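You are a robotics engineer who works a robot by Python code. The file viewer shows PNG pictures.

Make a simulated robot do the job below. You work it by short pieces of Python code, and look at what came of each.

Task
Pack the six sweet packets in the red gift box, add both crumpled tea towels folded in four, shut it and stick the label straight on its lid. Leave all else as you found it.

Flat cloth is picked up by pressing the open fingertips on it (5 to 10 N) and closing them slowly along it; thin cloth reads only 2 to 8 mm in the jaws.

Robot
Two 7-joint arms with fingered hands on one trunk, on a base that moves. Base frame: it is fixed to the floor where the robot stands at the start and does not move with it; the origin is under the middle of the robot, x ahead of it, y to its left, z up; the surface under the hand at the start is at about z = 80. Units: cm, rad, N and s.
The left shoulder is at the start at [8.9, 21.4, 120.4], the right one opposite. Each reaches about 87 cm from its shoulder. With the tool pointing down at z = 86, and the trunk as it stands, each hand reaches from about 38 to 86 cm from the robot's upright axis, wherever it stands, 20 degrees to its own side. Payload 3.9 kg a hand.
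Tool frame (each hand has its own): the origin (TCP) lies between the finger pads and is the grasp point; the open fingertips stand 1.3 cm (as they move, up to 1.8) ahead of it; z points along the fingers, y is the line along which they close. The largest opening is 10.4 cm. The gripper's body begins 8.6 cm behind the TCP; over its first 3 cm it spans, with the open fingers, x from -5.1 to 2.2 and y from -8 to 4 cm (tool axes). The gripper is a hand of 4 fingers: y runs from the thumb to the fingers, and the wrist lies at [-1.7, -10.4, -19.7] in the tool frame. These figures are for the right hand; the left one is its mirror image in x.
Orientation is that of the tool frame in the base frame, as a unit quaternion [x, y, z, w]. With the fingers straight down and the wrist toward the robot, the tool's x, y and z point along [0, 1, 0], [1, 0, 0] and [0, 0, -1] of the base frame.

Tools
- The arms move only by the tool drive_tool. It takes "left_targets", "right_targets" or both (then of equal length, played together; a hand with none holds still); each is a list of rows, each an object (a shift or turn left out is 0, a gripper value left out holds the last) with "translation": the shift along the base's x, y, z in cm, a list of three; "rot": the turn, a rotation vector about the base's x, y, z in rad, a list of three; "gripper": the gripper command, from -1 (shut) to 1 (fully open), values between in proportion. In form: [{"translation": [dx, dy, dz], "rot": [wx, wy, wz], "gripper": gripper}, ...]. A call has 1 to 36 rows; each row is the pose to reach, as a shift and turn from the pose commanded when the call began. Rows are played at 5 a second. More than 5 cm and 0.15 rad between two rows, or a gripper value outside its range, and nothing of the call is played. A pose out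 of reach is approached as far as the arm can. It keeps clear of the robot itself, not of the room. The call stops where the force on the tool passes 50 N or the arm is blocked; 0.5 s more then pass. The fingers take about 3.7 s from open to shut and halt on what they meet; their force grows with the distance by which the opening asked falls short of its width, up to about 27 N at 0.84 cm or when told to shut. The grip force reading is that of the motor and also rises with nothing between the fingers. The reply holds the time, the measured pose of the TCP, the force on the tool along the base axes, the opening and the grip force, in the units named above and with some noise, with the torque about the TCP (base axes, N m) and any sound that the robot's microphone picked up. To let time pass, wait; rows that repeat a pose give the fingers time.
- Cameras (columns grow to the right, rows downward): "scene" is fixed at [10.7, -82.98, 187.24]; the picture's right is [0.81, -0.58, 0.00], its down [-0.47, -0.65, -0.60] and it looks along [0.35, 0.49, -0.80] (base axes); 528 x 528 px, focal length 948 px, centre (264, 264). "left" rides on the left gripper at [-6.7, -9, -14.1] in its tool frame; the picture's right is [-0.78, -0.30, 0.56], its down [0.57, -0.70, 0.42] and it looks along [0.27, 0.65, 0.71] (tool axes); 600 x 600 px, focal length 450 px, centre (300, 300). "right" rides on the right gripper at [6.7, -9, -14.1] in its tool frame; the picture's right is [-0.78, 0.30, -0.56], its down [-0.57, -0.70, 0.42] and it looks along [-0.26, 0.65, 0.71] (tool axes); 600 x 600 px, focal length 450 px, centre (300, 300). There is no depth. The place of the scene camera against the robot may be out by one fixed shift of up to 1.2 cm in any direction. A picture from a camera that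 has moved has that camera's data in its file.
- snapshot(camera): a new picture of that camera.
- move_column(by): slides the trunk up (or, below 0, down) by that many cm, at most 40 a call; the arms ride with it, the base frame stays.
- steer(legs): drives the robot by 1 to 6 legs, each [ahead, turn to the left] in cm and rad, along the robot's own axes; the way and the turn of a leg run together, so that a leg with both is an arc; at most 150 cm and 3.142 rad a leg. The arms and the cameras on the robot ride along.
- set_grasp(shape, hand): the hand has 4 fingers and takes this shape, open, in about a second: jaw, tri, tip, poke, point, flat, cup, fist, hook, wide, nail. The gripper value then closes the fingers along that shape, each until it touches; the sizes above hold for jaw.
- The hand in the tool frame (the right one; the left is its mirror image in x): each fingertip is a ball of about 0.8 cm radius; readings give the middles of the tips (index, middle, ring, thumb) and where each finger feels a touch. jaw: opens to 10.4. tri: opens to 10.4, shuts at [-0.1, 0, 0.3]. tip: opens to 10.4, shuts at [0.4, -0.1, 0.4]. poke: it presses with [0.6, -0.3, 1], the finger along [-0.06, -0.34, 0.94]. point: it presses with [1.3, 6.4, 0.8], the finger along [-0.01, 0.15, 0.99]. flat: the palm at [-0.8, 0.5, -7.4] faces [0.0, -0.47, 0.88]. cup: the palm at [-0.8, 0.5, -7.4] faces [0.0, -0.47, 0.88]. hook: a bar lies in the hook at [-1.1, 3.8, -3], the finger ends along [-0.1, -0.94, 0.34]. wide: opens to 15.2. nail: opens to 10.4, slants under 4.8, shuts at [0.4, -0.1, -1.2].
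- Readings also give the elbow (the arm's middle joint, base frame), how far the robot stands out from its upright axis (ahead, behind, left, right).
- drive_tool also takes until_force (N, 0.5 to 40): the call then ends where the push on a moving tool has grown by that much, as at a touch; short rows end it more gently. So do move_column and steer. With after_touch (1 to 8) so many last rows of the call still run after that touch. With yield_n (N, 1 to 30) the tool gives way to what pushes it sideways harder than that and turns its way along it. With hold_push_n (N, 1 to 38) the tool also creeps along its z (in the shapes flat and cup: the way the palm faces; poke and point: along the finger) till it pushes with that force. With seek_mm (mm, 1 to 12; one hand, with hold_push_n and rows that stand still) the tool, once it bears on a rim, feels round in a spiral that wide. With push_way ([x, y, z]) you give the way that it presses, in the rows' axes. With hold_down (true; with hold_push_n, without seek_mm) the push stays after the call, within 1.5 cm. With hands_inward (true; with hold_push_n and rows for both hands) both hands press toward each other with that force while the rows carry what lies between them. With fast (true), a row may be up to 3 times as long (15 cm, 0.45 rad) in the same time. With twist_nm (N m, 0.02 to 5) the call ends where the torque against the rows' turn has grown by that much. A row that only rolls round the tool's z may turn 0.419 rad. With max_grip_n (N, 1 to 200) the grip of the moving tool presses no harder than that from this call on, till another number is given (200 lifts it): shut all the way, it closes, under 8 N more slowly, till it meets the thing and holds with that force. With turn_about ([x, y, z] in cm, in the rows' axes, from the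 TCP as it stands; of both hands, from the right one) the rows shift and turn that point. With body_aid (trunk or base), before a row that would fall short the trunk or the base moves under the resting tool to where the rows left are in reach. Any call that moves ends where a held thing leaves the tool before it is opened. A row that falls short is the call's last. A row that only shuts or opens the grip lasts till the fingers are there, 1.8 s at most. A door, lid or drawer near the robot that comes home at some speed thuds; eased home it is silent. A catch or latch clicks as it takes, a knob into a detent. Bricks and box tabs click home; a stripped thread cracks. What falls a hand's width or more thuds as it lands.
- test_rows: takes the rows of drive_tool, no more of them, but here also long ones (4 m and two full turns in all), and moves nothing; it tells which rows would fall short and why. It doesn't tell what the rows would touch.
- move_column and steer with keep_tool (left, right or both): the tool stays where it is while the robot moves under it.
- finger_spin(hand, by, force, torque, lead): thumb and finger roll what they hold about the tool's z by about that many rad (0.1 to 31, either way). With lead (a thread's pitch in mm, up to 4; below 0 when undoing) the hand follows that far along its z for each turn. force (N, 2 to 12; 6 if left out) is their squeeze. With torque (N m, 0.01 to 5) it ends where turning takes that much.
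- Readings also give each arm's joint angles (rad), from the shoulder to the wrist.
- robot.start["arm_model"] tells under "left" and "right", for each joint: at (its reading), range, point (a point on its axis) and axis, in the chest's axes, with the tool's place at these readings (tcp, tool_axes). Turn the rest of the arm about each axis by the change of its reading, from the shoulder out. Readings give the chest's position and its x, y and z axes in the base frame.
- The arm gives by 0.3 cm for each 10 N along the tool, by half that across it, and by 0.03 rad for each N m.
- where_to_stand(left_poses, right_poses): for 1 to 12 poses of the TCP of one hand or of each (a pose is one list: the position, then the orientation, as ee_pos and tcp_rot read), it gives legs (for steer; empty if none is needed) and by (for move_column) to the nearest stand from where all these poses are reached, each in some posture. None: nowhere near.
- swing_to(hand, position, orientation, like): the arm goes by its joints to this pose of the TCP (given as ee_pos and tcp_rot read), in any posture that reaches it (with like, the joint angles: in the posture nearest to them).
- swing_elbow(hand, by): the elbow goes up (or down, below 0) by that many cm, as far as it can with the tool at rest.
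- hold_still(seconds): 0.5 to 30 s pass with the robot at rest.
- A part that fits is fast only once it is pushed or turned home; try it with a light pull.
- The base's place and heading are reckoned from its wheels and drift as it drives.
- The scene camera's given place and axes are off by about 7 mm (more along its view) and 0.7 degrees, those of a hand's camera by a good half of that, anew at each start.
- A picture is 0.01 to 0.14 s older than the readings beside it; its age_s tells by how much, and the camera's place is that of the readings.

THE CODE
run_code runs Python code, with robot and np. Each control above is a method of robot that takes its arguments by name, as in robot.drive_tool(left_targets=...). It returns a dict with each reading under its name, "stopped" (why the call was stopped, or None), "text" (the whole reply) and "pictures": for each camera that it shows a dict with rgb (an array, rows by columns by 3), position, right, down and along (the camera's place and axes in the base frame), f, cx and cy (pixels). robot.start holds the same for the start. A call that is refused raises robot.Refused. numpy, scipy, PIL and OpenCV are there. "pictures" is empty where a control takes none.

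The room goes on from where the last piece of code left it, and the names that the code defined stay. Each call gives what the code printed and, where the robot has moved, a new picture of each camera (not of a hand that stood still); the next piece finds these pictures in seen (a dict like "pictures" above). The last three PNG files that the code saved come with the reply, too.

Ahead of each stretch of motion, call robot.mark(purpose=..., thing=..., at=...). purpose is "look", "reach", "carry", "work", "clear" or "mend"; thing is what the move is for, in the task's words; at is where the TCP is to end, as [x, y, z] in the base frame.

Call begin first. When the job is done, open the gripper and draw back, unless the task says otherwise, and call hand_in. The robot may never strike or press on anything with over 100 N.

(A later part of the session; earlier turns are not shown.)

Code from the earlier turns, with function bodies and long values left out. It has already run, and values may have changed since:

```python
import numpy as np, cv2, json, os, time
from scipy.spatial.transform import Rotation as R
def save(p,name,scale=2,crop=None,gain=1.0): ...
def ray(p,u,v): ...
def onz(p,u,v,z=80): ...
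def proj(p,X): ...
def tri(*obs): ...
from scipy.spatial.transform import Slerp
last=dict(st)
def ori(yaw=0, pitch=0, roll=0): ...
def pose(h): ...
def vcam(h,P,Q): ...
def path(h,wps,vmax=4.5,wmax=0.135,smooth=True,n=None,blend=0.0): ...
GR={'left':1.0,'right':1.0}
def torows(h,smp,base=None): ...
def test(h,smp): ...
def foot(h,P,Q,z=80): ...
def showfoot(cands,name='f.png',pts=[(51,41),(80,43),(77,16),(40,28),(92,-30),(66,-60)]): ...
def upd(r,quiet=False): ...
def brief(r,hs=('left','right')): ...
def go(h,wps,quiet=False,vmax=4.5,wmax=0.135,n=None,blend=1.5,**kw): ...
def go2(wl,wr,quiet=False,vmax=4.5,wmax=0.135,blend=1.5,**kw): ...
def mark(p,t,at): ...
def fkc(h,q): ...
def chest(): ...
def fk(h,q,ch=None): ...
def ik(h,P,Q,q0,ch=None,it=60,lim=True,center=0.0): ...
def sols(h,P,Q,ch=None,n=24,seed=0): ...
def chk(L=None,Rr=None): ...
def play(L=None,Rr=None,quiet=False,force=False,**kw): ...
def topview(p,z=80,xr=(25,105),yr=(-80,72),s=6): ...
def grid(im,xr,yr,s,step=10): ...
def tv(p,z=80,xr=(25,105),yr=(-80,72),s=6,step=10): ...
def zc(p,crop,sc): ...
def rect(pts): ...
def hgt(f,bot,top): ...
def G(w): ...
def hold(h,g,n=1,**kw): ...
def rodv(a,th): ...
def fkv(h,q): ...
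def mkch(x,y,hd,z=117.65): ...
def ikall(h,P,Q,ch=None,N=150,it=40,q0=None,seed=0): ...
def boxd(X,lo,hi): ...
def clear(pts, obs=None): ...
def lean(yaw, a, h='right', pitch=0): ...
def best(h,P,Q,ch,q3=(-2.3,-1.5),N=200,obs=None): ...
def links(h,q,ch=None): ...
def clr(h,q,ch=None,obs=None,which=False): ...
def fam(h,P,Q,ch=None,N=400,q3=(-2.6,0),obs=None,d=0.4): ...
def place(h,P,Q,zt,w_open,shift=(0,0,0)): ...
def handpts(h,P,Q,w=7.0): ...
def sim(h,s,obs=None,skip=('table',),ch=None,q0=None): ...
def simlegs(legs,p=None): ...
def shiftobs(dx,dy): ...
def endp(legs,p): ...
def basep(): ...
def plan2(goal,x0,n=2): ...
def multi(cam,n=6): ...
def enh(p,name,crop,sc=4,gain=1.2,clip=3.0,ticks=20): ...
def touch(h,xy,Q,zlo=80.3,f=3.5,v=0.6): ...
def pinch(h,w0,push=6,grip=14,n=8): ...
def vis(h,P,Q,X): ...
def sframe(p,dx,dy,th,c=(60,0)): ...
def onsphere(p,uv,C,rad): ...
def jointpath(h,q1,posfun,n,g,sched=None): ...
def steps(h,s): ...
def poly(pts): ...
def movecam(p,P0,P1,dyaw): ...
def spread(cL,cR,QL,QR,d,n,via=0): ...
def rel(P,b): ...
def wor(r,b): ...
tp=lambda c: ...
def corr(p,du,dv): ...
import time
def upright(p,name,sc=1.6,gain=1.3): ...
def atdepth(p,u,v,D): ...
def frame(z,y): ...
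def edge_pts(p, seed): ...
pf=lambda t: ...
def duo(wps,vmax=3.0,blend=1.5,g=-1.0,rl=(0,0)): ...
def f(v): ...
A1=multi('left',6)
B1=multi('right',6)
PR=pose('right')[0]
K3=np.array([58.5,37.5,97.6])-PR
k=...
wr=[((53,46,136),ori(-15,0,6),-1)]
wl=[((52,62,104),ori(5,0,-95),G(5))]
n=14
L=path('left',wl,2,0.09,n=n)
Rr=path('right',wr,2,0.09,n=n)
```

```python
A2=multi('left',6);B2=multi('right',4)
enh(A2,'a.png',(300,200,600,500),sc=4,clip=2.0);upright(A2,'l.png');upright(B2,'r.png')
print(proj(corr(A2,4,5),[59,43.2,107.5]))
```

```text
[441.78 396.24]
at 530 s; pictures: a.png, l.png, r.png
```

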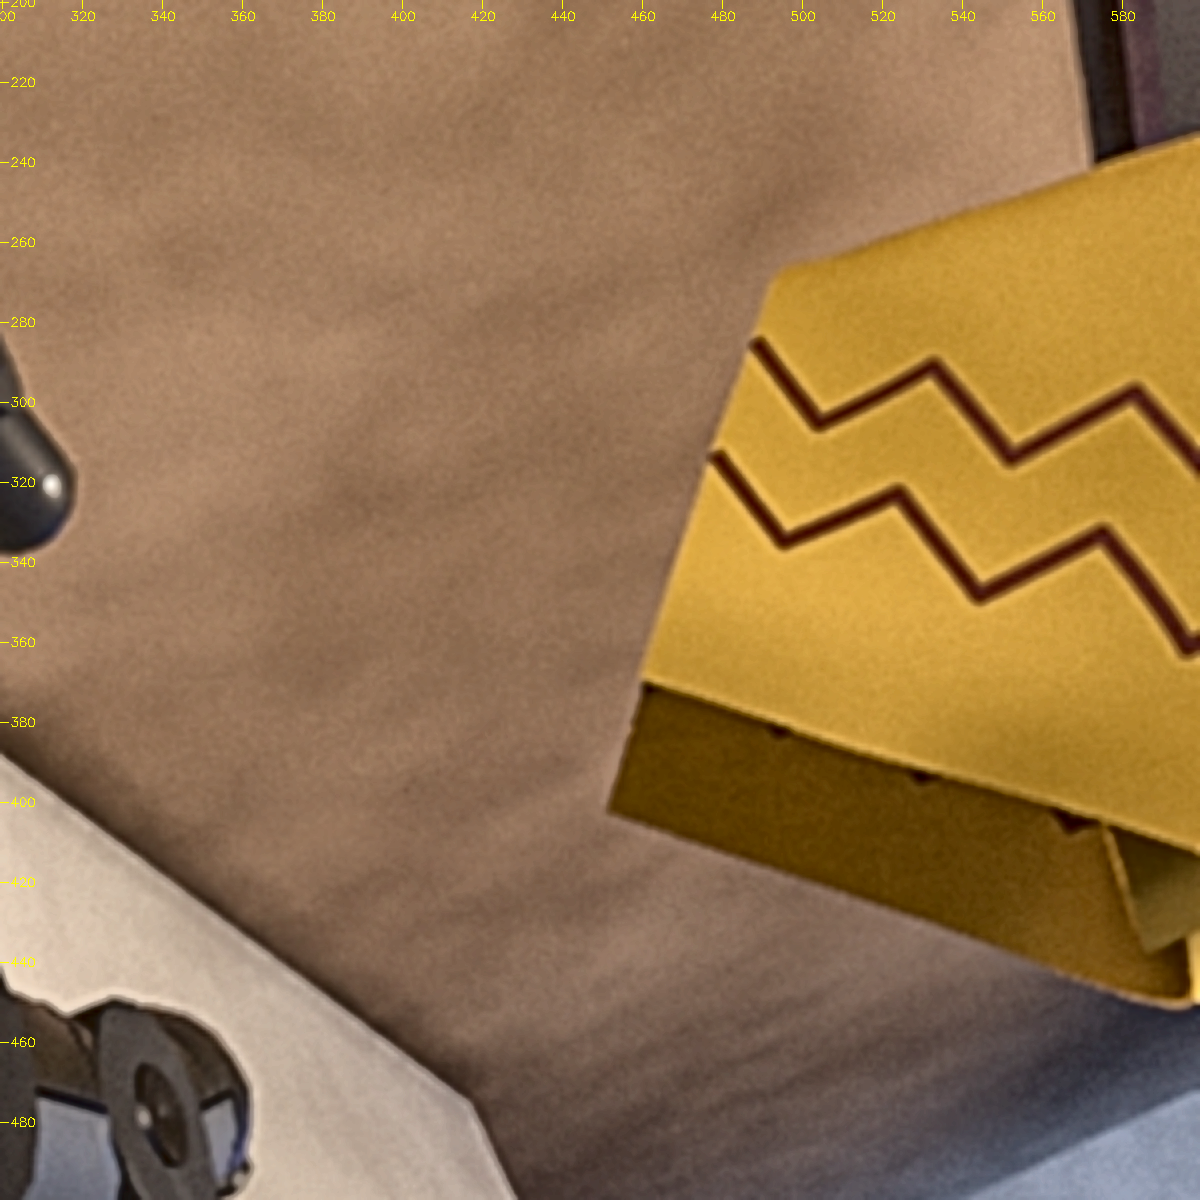

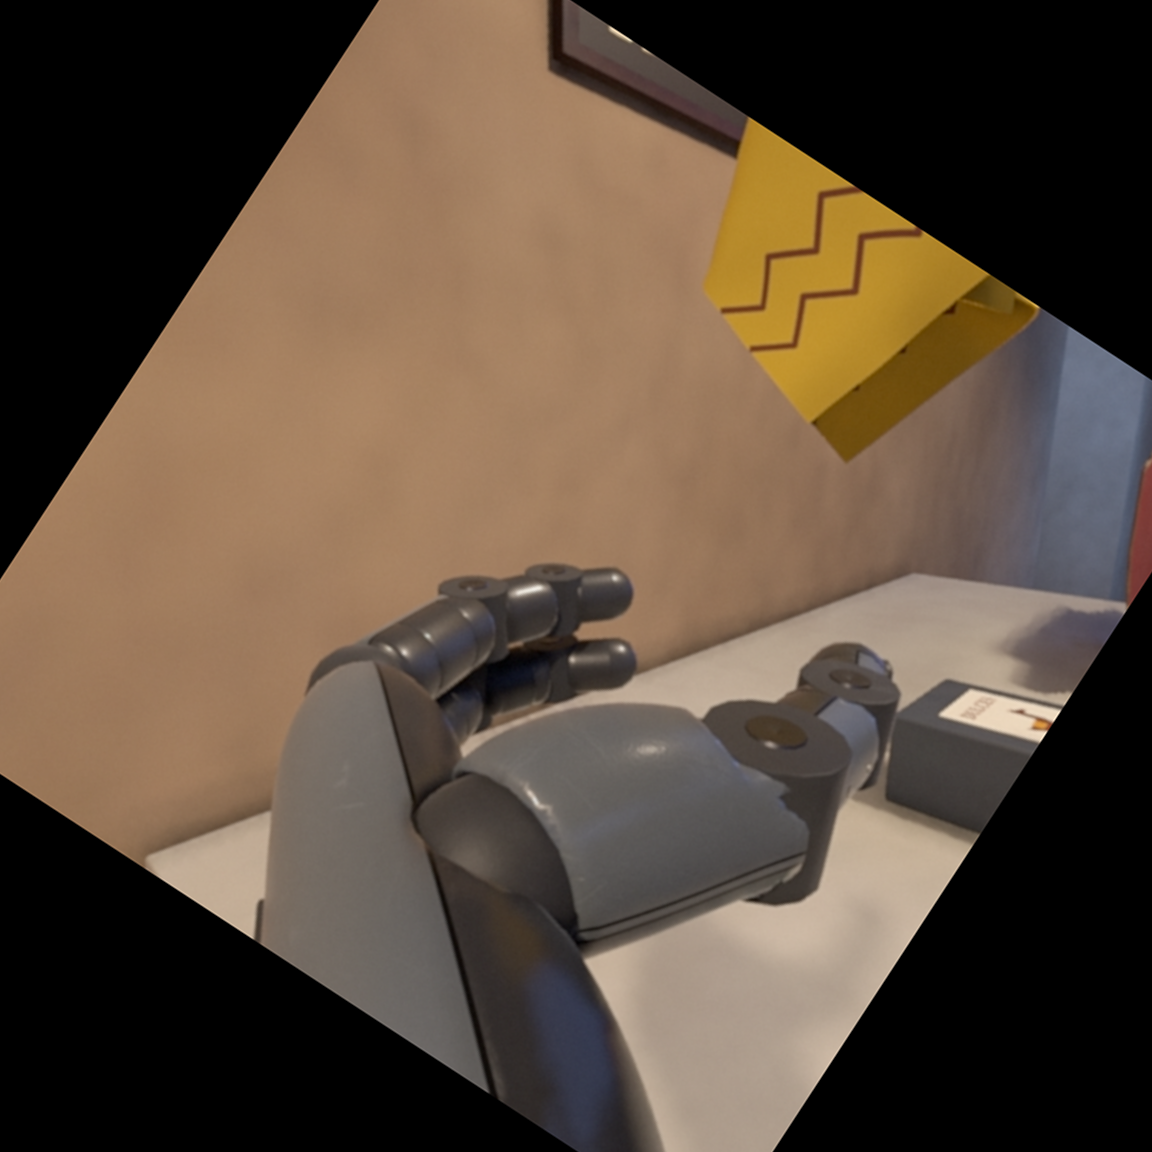

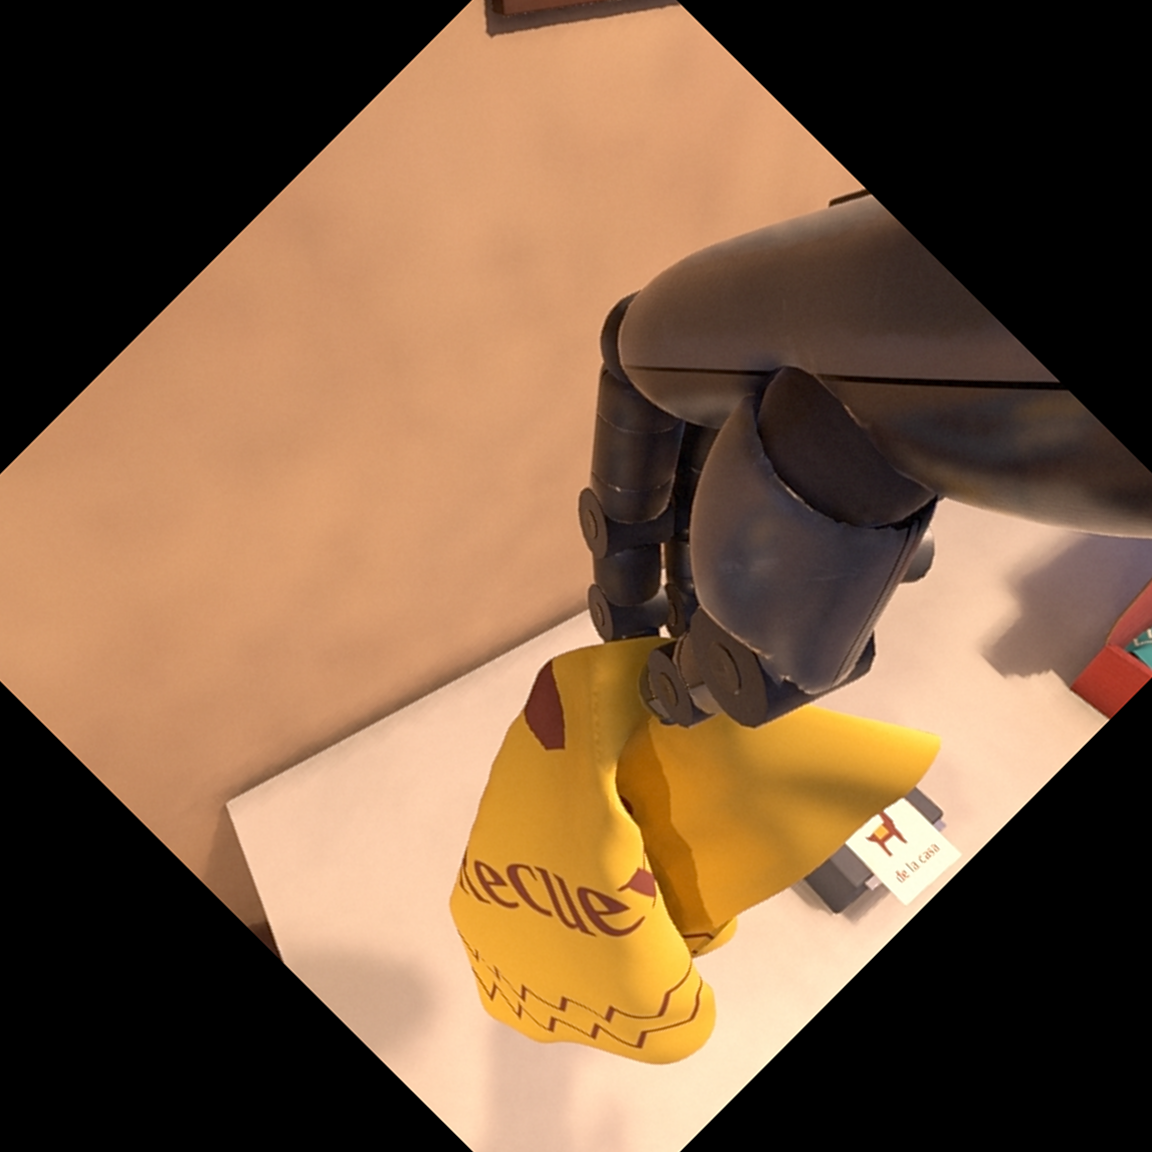

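```python
def movecam(p,P0,P1,dyaw):
    Rz=R.from_euler('z',dyaw,degrees=True);q=dict(p);q['position']=Rz.apply(np.array(p['position'])-P0)+P1
    for k in('right','down','along'): q[k]=Rz.apply(p[k])
    return q
PR2=pose('right')[0]
A1m=movecam(corr(A1,4,5),PR,PR2,60);A2c=corr(A2,4,5)
for nm,a,b in (('K1',(327,336),(460,370)),('K3',(377,432),(451,402)),('K4',(396,389),(587,437)),('lobeR',(420,436),(594,451))):
    X,e=tri((A1m,*a),(A2c,*b));print(nm,X,e,np.linalg.norm(X-PR2),proj(corr(B2,2,5.5),X))
enh(B2,'b.png',(40,300,400,600),sc=3,clip=2.0)
for uv in [(460,370),(477,313),(487,285),(493,267),(495,335),(524,322),(544,348),(575,332),(596,362),(504,305),(533,291),(552,314),(583,297)]:
    o,d=ray(A2c,*uv);print(uv,[ (np.round(o+d*t,1).tolist(),np.round(proj(corr(B2,2,5.5),o+d*t)).tolist()) for t in (24,26,28)])
```

```text
K1 [ 54.65  53.06 109.97] [0.3, 0.3] 26.988919931552417 [ 66.33 458.65]
K3 [ 58.27  43.08 107.82] [0.05, 0.05] 28.746010101661863 [190.54 446.49]
K4 [ 51.24  45.18 113.83] [0.14, 0.14] 22.19018045539488 [166.97 515.15]
lobeR [ 51.38  41.21 113.7 ] [0.34, 0.34] 22.79158978524297 [217.17 521.5 ]
(460, 370) [([53.6, 54.8, 109.7], [37.0, 469.0]), ([54.6, 53.0, 109.7], [66.0, 461.0]), ([55.6, 51.3, 109.7], [93.0, 453.0])]
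(477, 313) [([55.2, 55.9, 111.9], [30.0, 438.0]), ([56.3, 54.3, 112.1], [60.0, 427.0]), ([57.4, 52.6, 112.3], [88.0, 418.0])]
(487, 285) [([55.8, 56.5, 113.0], [25.0, 423.0]), ([57.0, 55.0, 113.3], [55.0, 411.0]), ([58.2, 53.4, 113.6], [83.0, 401.0])]
(493, 267) [([56.3, 57.0, 113.7], [21.0, 413.0]), ([57.5, 55.4, 114.1], [51.0, 401.0]), ([58.7, 53.9, 114.4], [80.0, 390.0])]
(495, 335) [([54.0, 55.2, 112.0], [35.0, 455.0]), ([55.1, 53.5, 112.2], [65.0, 445.0]), ([56.1, 51.8, 112.4], [94.0, 436.0])]
(524, 322) [([53.8, 55.3, 113.4], [33.0, 453.0]), ([54.8, 53.6, 113.7], [65.0, 443.0]), ([55.8, 51.9, 114.1], [94.0, 433.0])]
(544, 348) [([52.5, 54.6, 113.5], [37.0, 474.0]), ([53.4, 52.8, 113.8], [69.0, 465.0]), ([54.3, 51.0, 114.1], [99.0, 456.0])]
(575, 332) [([52.4, 54.8, 114.9], [33.0, 472.0]), ([53.2, 53.0, 115.3], [66.0, 462.0]), ([54.1, 51.3, 115.8], [98.0, 453.0])]
(596, 362) [([51.0, 54.1, 114.8], [35.0, 496.0]), ([51.8, 52.3, 115.3], [69.0, 487.0]), ([52.5, 50.5, 115.7], [102.0, 479.0])]
(504, 305) [([54.8, 55.8, 113.1], [30.0, 439.0]), ([55.9, 54.2, 113.4], [61.0, 428.0]), ([57.0, 52.5, 113.7], [89.0, 418.0])]
(533, 291) [([54.6, 56.0, 114.5], [27.0, 436.0]), ([55.7, 54.3, 114.9], [59.0, 425.0]), ([56.7, 52.7, 115.4], [89.0, 414.0])]
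(552, 314) [([53.4, 55.3, 114.6], [31.0, 455.0]), ([54.4, 53.6, 115.0], [63.0, 444.0]), ([55.4, 51.9, 115.4], [94.0, 434.0])]
(583, 297) [([53.2, 55.6, 116.0], [25.0, 452.0]), ([54.2, 53.9, 116.6], [59.0, 441.0]), ([55.2, 52.2, 117.1], [91.0, 430.0])]
at 530 s; pictures: b.png
```

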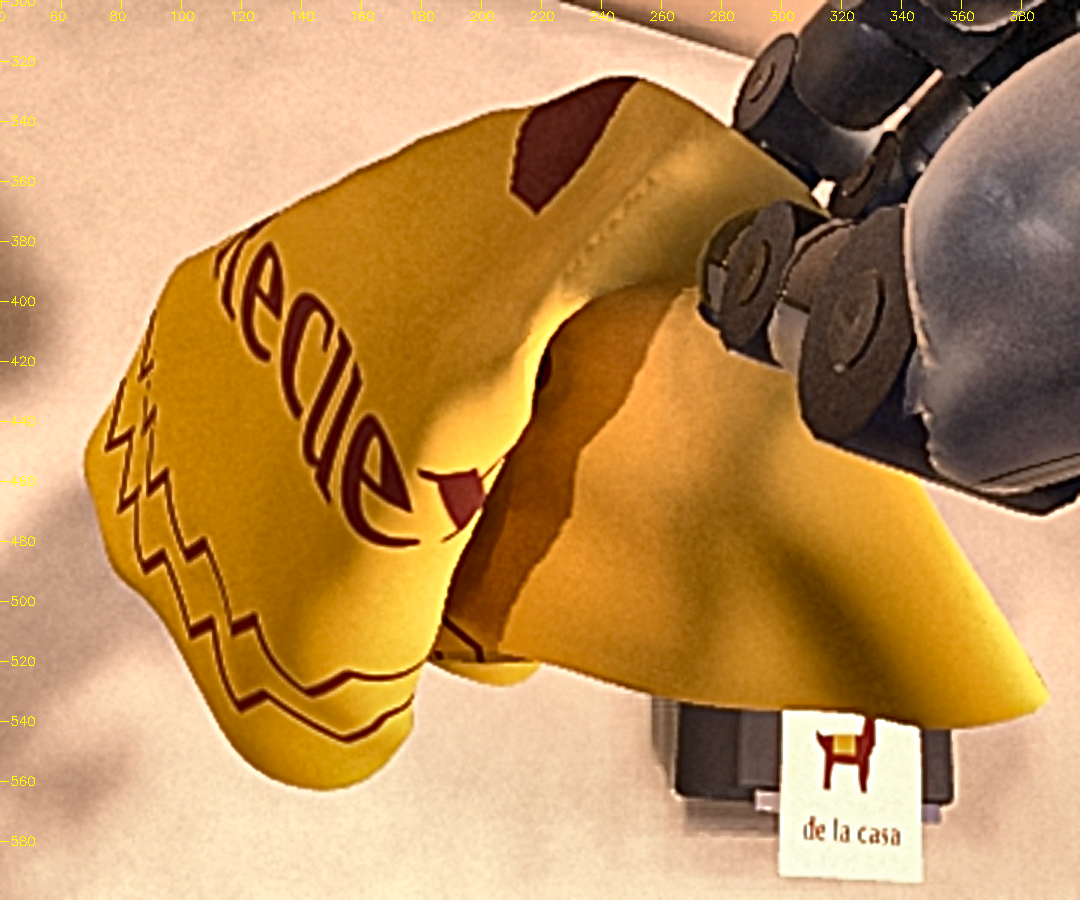

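```python
wr=[((58,44,136),ori(65,0,6),-1)]
wl=[((51.5,58,106.5),ori(-6,0,-105),G(5))]
n=16
L=path('left',wl,2,0.09,n=n);Rr=path('right',wr,2,0.09,n=n)
print(chk(L,Rr));sim('left',L);sim('right',Rr)
K1p=np.array([58,44,136])+R.from_euler('z',80,degrees=True).apply(np.array([54.65,53.06,110.0])-PR2);print(K1p,vis('left',wl[0][0],wl[0][1],[K1p,K1p+[0,0,4]]))
```

```text
(True, 'every row is in reach\nleft fingertips at the last pose, as now bent (base frame): [[54.8, 57.5, 107.6], [54.8, 56.9, 105.5], [51.3, 62.4, 102.2], [48.1, 58.0, 106.6]]\nright fingertips at the last pose, as now bent (base frame): [[57.7, 45.6, 135.6], [59.1, 44.0, 135.7], [61.1, 42.1, 142.0], [57.7, 44.3, 136.0]]')
sim: n=16 ikfail=0 arm 11.6 (table1 row 15) hand 36.8 (wall row 15) qend=[ 0.21  0.17  0.14  1.87  1.68 -1.04  0.64]
sim: n=16 ikfail=0 arm 33.4 (wall4 row 15) hand 30.8 (wall row 15) qend=[ 2.12  0.48 -1.    0.35  1.96 -1.73 -0.48]
[ 51.25  46.87 110.06] (array([ True,  True]), array([[411.26, 428.17],
       [473.92, 399.12]]))
at 530 s; pictures: scene
```

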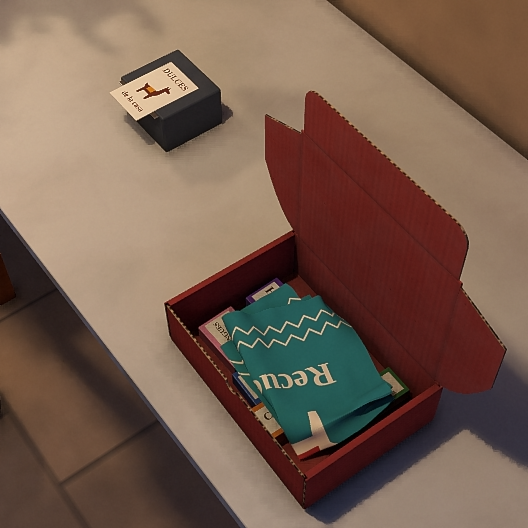

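```python
wr=[((55,43,135.5),ori(65,0,6),-1)]
wl=[((48.5,57,106.5),ori(-6,0,-105),G(5))]
n=16
L=path('left',wl,2,0.09,n=n);Rr=path('right',wr,2,0.09,n=n)
mark('mend','yellow tea towel',(48.5,57,106.5))
r=play(L,Rr)
time.sleep(2.2)
```

```text
t=533.8 stopped=None
  L p=[48.52, 56.94, 106.45] F=[0.8, -0.5, -0.4] w=5.12 gf=0.0
  R p=[54.98, 43.01, 135.5] F=[-0.7, 0.3, -0.5] w=0.03 gf=25.8
  extra: {"left joints allow a turn about the tool's z of": [2.094, -2.793], "right joints allow a turn about the tool's z of": [2.094, -0.175]}
at 534 s; pictures: scene, right, left
```

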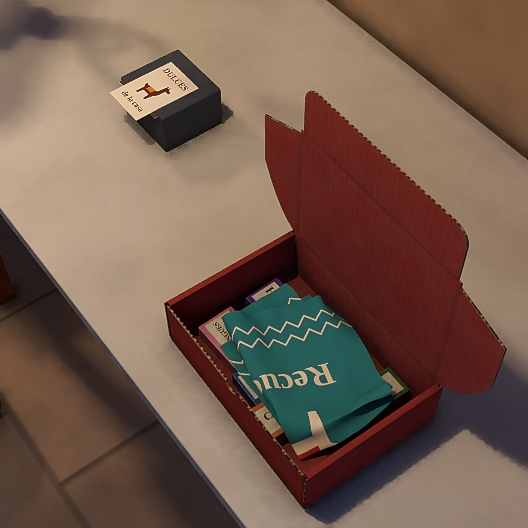

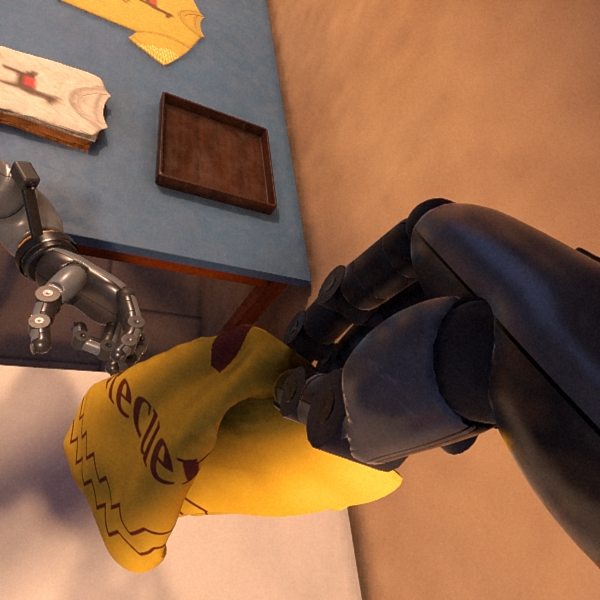

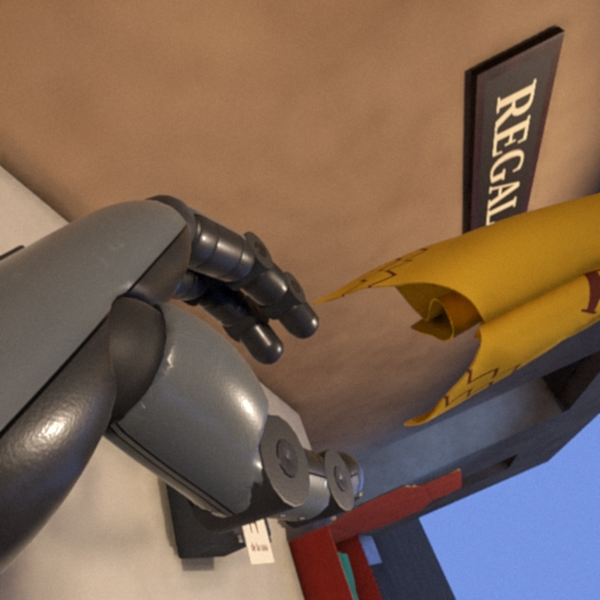

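```python
A3=multi('left',6);B3=multi('right',4);PR3=pose('right')[0]
enh(A3,'a.png',(300,250,600,550),sc=4,clip=2.0);upright(A3,'l.png');upright(B3,'r.png')
K1p=PR3+R.from_euler('z',80,degrees=True).apply(np.array([54.65,53.06,110.0])-PR2)
print(K1p,proj(corr(A3,4,5),K1p))
```

```text
[ 48.23  45.88 109.56] [408.92 435.57]
at 536 s; pictures: a.png, l.png, r.png
```

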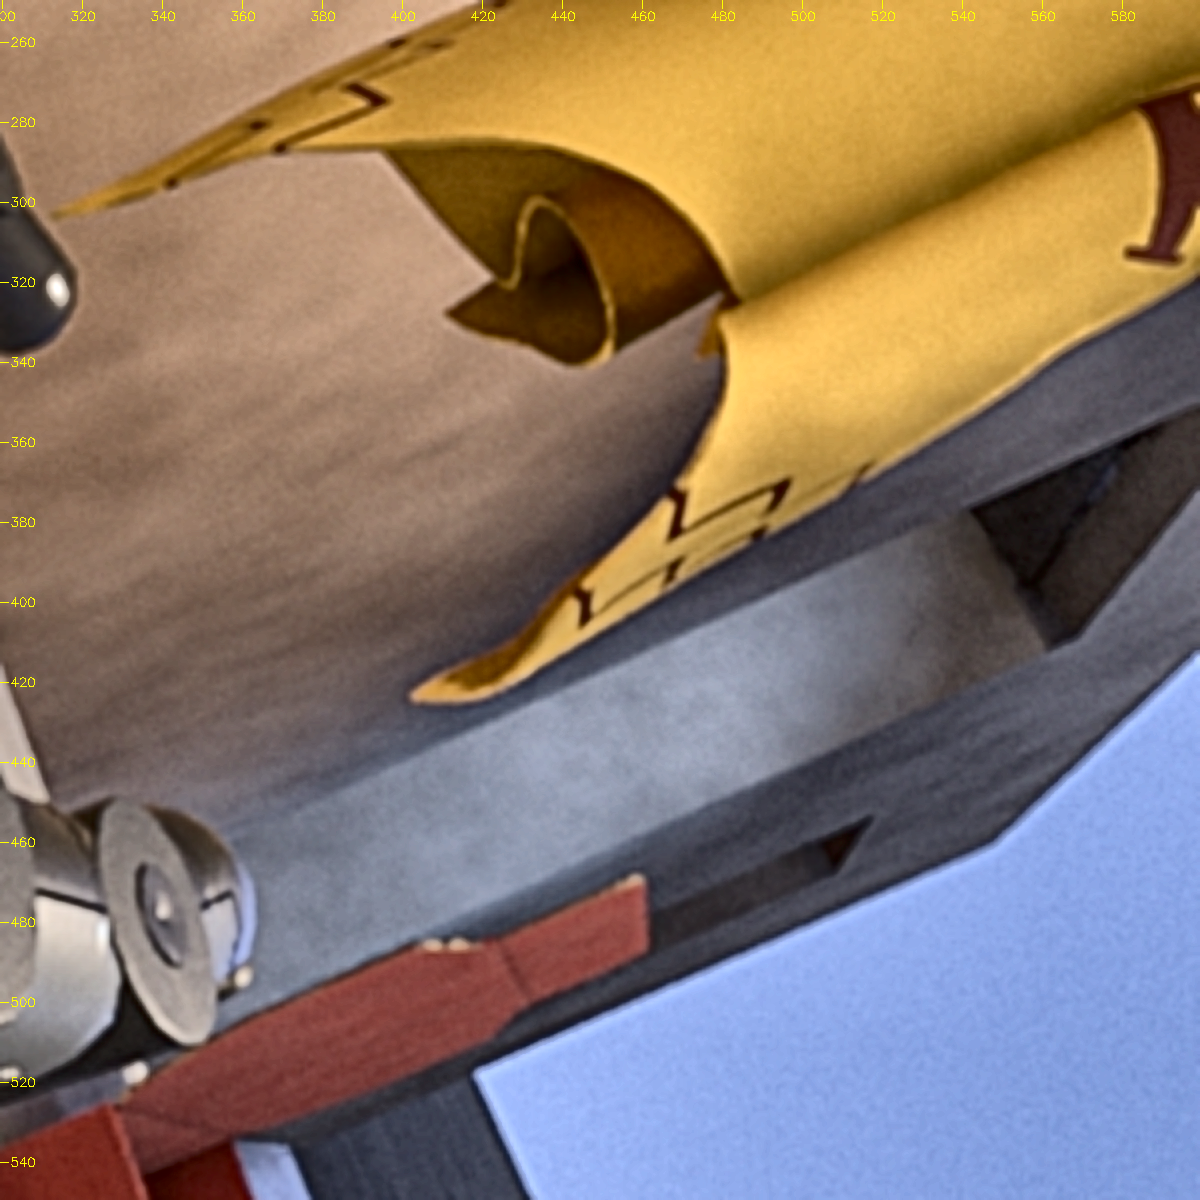

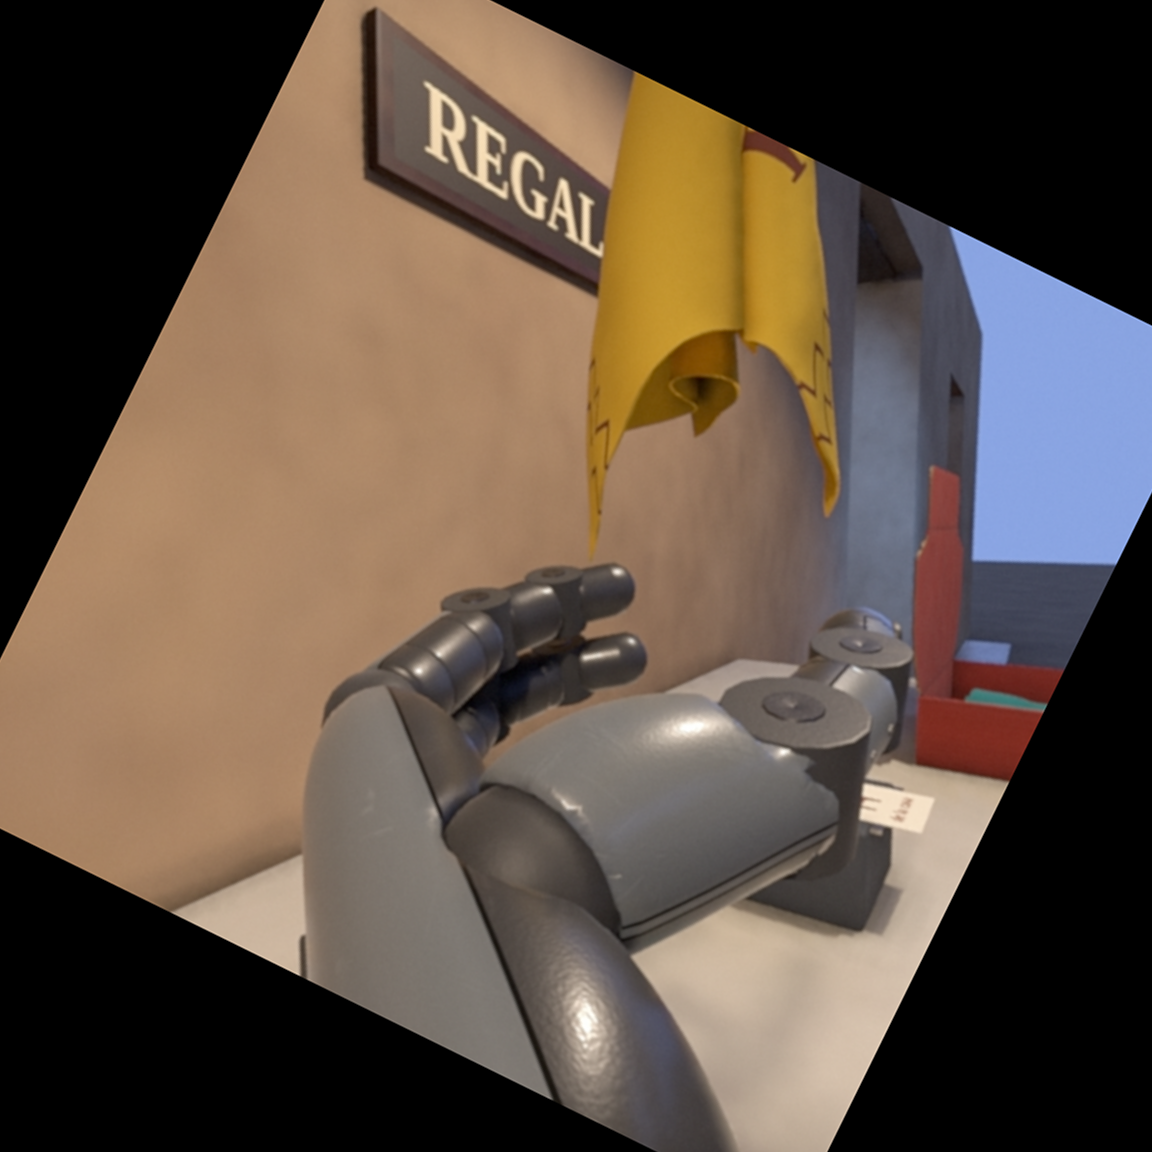

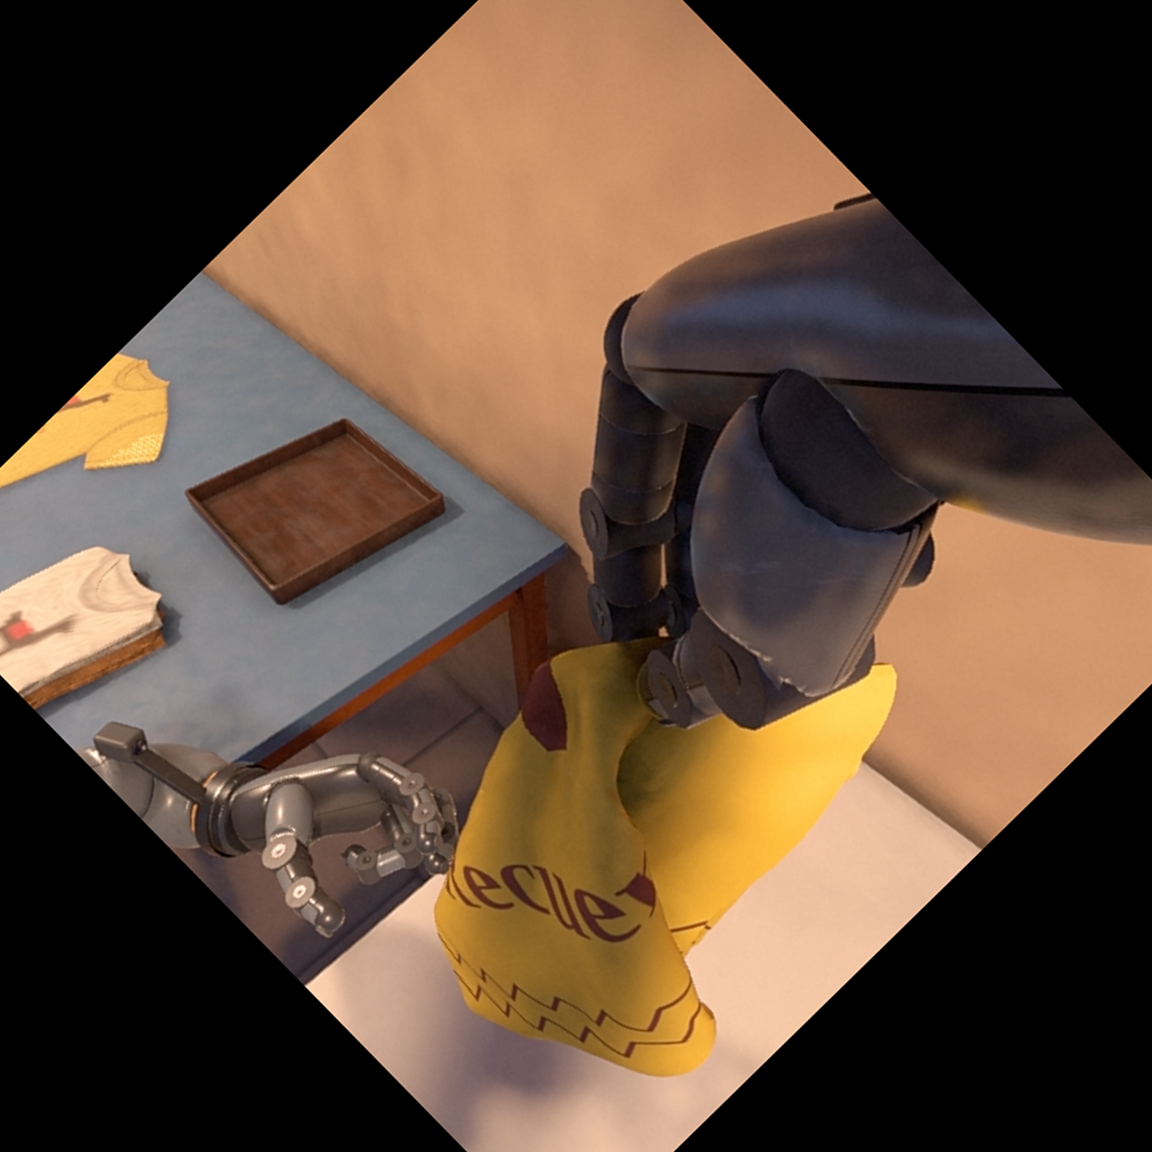

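```python
enh(B3,'b.png',(0,280,240,600),sc=4,clip=2.0)
A3c=corr(A3,4,5);B3c=corr(B3,2,5.5)
print('ltips',last['left_fingertips'],proj(B3c,np.array(last['left_fingertips'])),proj(A3c,np.array(last['left_fingertips'])))
o,d=ray(A3c,402,423)
for t in (24,25,26,27,28,29): print(t,o+d*t,proj(B3c,o+d*t),np.linalg.norm(o+d*t-PR3))
print(tri((movecam(A2c,PR2,PR3,80),460,370),(A3c,402,423)))
print(tri((movecam(A2c,PR2,PR3,80),477,313),(A3c,444,396)),tri((movecam(A2c,PR2,PR3,80),487,285),(A3c,467,371)))
```

```text
ltips [[-1.04, 3.3, 0.37], [1.06, 3.31, 0.45], [3.01, -0.66, -5.36], [0.05, -3.39, 0.29]] [[-383.03  885.71]
 [-363.14  880.71]
 [-339.97  895.89]
 [-401.73  948.51]] [[-375.14 1538.57]
 [-363.   1487.42]
 [-339.67 1396.47]
 [-272.56 1402.77]]
24 [ 47.84  50.05 109.5 ] [ 72.1  411.47] 27.870580486322567
25 [ 48.12  49.09 109.5 ] [ 73.8  423.13] 27.566348382973068
26 [ 48.4   48.13 109.51] [ 75.54 435.02] 27.295381838294542
27 [ 48.68  47.17 109.52] [ 77.31 447.15] 27.058680238052208
28 [ 48.96  46.21 109.52] [ 79.12 459.54] 26.85714956491129
29 [ 49.23  45.25 109.53] [ 80.96 472.18] 26.691586488608582
(array([ 49.  ,  46.05, 109.39]), [0.14, 0.14])
(array([ 48.72,  48.37, 111.99]), [0.2, 0.2]) (array([ 49.  ,  49.72, 113.47]), [0.24, 0.24])
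at 536 s; pictures: b.png
```

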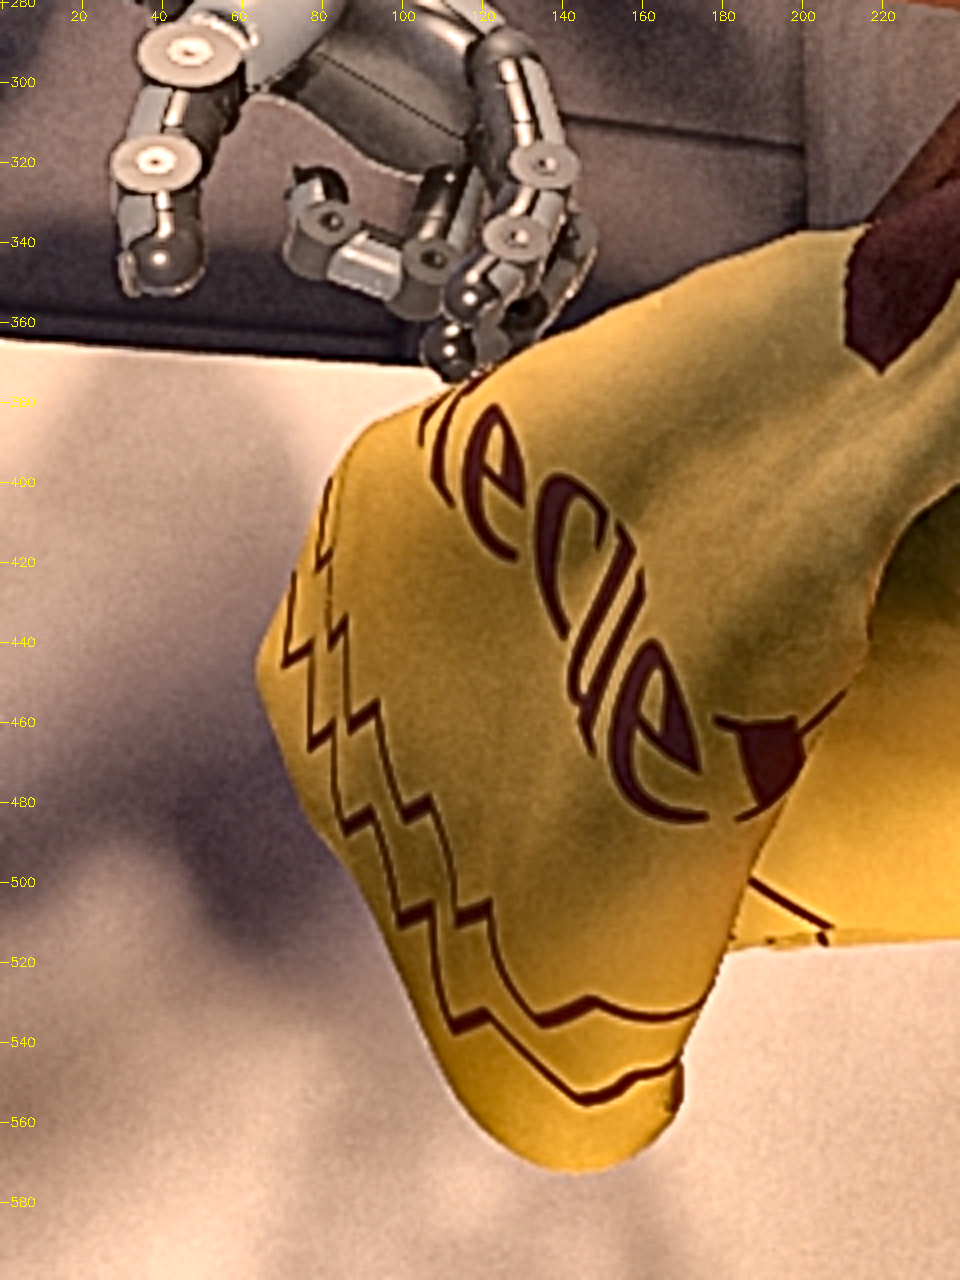

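```python
PL,QL=pose('left');tips=PL+QL.apply(np.array(last['left_fingertips']))
print(tips,proj(B3c,tips))
off=np.array([[117,353],[112,367],[39,344]])-proj(B3c,tips)[[0,1,3]];print(off)
o=off.mean(0);B3d=corr(B3,2+o[0],5.5+o[1])
print(tri((B3d,73,423),(A3c,444,396)),tri((B3d,82,400),(A3c,467,371)),tri((B3d,71,445),(A3c,446,405)))
```

```text
[[ 51.79  56.5  107.54]
 [ 51.74  55.89 105.53]
 [ 48.32  61.39 102.16]
 [ 45.12  57.   106.48]] [[126.75 355.93]
 [121.66 369.57]
 [ 88.83 330.5 ]
 [ 49.77 346.31]]
[[ -9.75  -2.93]
 [ -9.66  -2.57]
 [-10.77  -2.31]]
(array([ 48.72,  48.16, 112.21]), [0.04, 0.04]) (array([ 48.98,  49.5 , 113.73]), [0.04, 0.04]) (array([ 48.77,  46.46, 112.25]), [0.01, 0.01])
at 536 s; pictures: none, as the robot has not moved
```

```python
Q=ori(0,0,-108)
mark('mend','yellow tea towel corner',(48.8,46.2,111.3))
s=path('left',[((48.8,50.5,109.4),Q,G(4.6)),((48.8,46.2,111.3),Q,G(4.0))],2.2,0.1,blend=1.0)
s=s+[(s[-1][0],Q,-1.0)]*2
r=play(s,max_grip_n=21)
A4=multi('left',4);enh(A4,'a.png',(200,200,600,560),sc=3,clip=2.0)
B4=multi('right',4);enh(B4,'b.png',(0,280,240,600),sc=4,clip=2.0)
```

```text
t=540.6 stopped=None
  L p=[48.79, 46.2, 111.34] F=[0.6, -0.6, -0.2] w=0.0 gf=20.7
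  extra: {'left_mean force': [0.58, -0.55, -0.31], 'right_mean force': [-0.75, 0.2, -0.53], "left joints allow a turn about the tool's z of": [0.175, -2.967]}
at 541 s; pictures: scene, left, a.png, b.png
```

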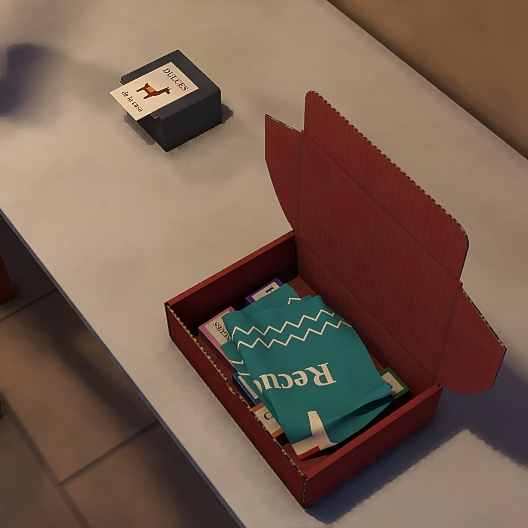

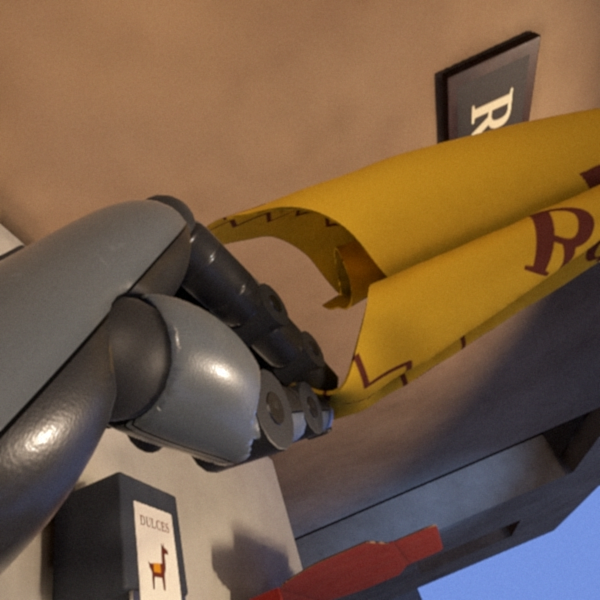

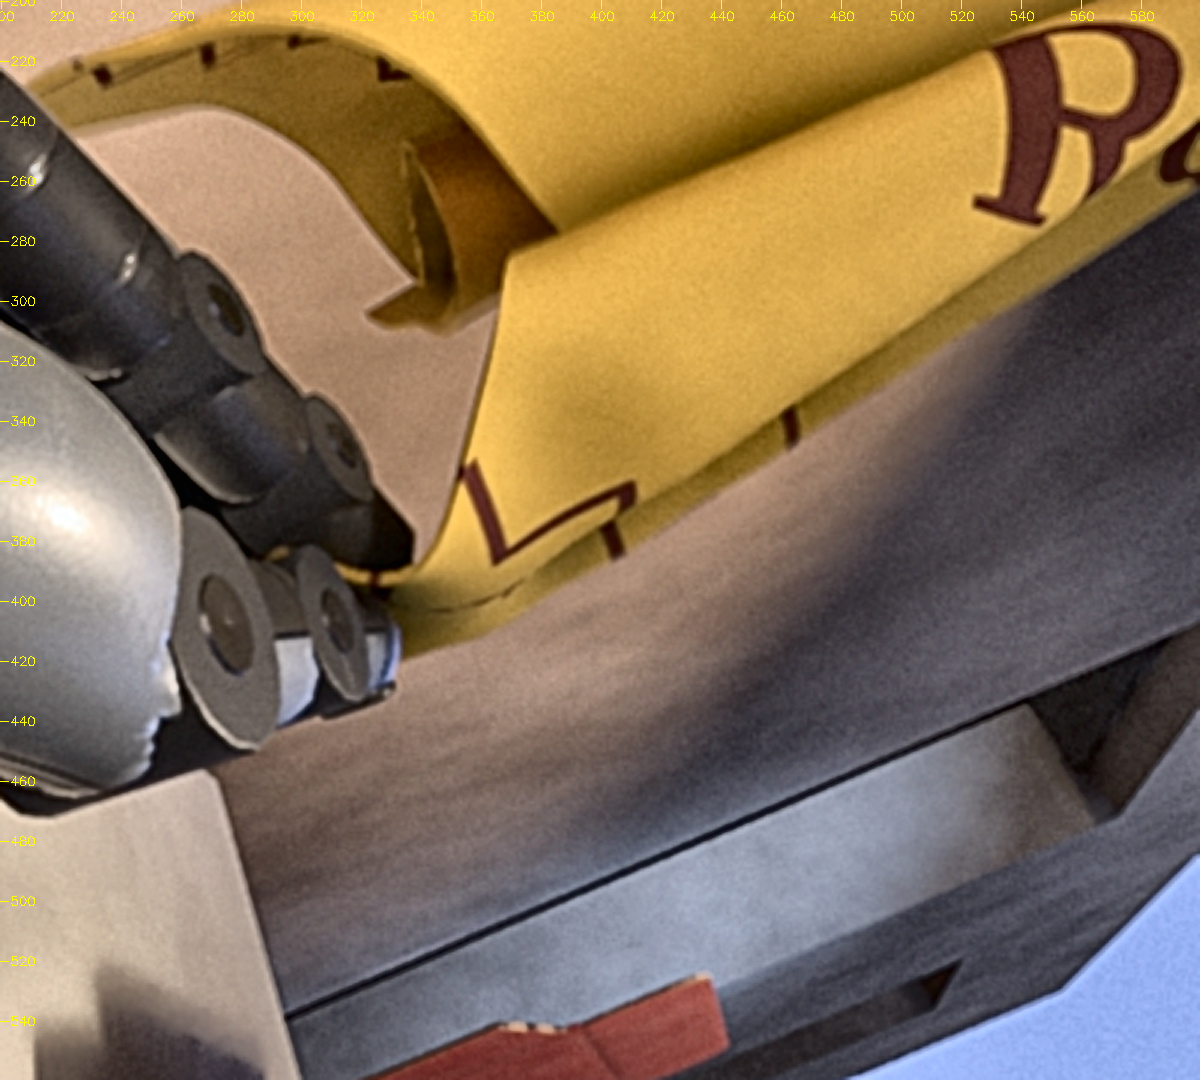

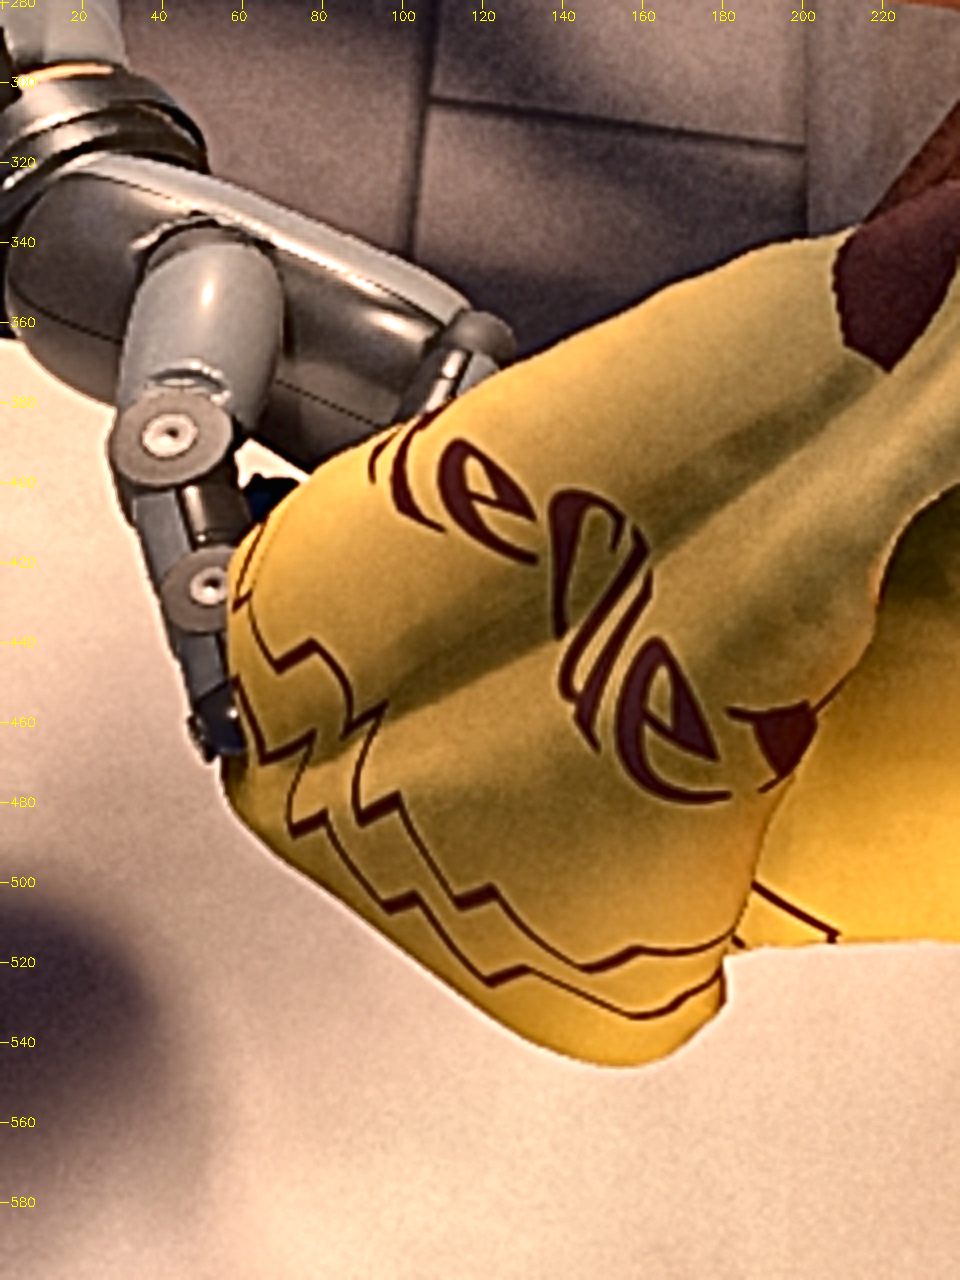

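```python
def sync(WL,WR,vmax=3.5,wmax=0.12,blend=1.5):
    W={'left':[(*pose('left'),GR['left'])]+WL,'right':[(*pose('right'),GR['right'])]+WR}
    m=len(WL)
    L=[max(max(np.linalg.norm(np.array(W[h][i+1][0],float)-W[h][i][0])/vmax,(W[h][i+1][1]*W[h][i][1].inv()).magnitude()/wmax,1e-3) for h in W) for i in range(m)]
    c=np.r_[0,np.cumsum(L)];T=c[-1];n=int(np.ceil(T+1));w=np.ones(n)
    if n>2: w[0]=0.5;w[-1]=0.45
    s=np.clip(np.cumsum(w)/w.sum()*T,0,T);out={}
    for h in W:
        Pa=np.array([x[0] for x in W[h]],float);sl=Slerp(c,R.concatenate([x[1] for x in W[h]]));Gs=[x[2] for x in W[h]]
        pf=lambda x:np.array([np.interp(x,c,Pa[:,k]) for k in range(3)])
        o=[]
        for x in s:
            b=min(blend,x,T-x)
            p=np.mean([pf(x+d) for d in np.linspace(-b,b,9)],0) if b>0 else pf(x)
            o.append((p,sl([x])[0],float(np.interp(x,c,Gs))))
        out[h]=o
    return out['left'],out['right']
def gap(L,Rr):
    m=[]
    for a,b in zip(L,Rr):
        X,ra=handpts('left',a[0],a[1],(a[2]+1)*5.2);Y,rb=handpts('right',b[0],b[1],(b[2]+1)*5.2)
        m.append((np.linalg.norm(X[:,None]-Y[None],axis=2)-ra[:,None]-rb[None]).min())
    return np.array(m)
WL=[((48.5,57,119),ori(0,0,-72),-1),((48,60,131),ori(0,4,-25),-1),((48,57,138),ori(0,8,12),-1)]
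WR=[((54,40,131),ori(55,0,6),-1),((52,39.5,124),ori(45,0,10),-1),((51,41,122),ori(35,0,18),-1)]
L,Rr=sync(WL,WR)
print(len(L),chk(L,Rr)[0],np.round([np.linalg.norm(a[0]-b[0]) for a,b in zip(L,Rr)],1),gap(L,Rr).min());sim('left',L);sim('right',Rr)
```

```text
19 True [24.2 22.7 21.7 21.1 20.9 20.7 20.3 19.8 19.5 19.6 20.1 20.8 21.4 21.7 21.8 21.9 22.2 22.6 22.8] 11.522556177952993
sim: n=19 ikfail=0 arm 12.1 (table1 row 0) hand 32.3 (holder row 0) qend=[ 1.87  0.88 -0.82  1.7   1.22 -1.99  0.95]
sim: n=19 ikfail=0 arm 36.6 (wall4 row 0) hand 33.9 (wall row 0) qend=[ 1.82  1.3  -1.28  1.81  2.04 -1.06  0.48]
at 541 s; pictures: scene
```

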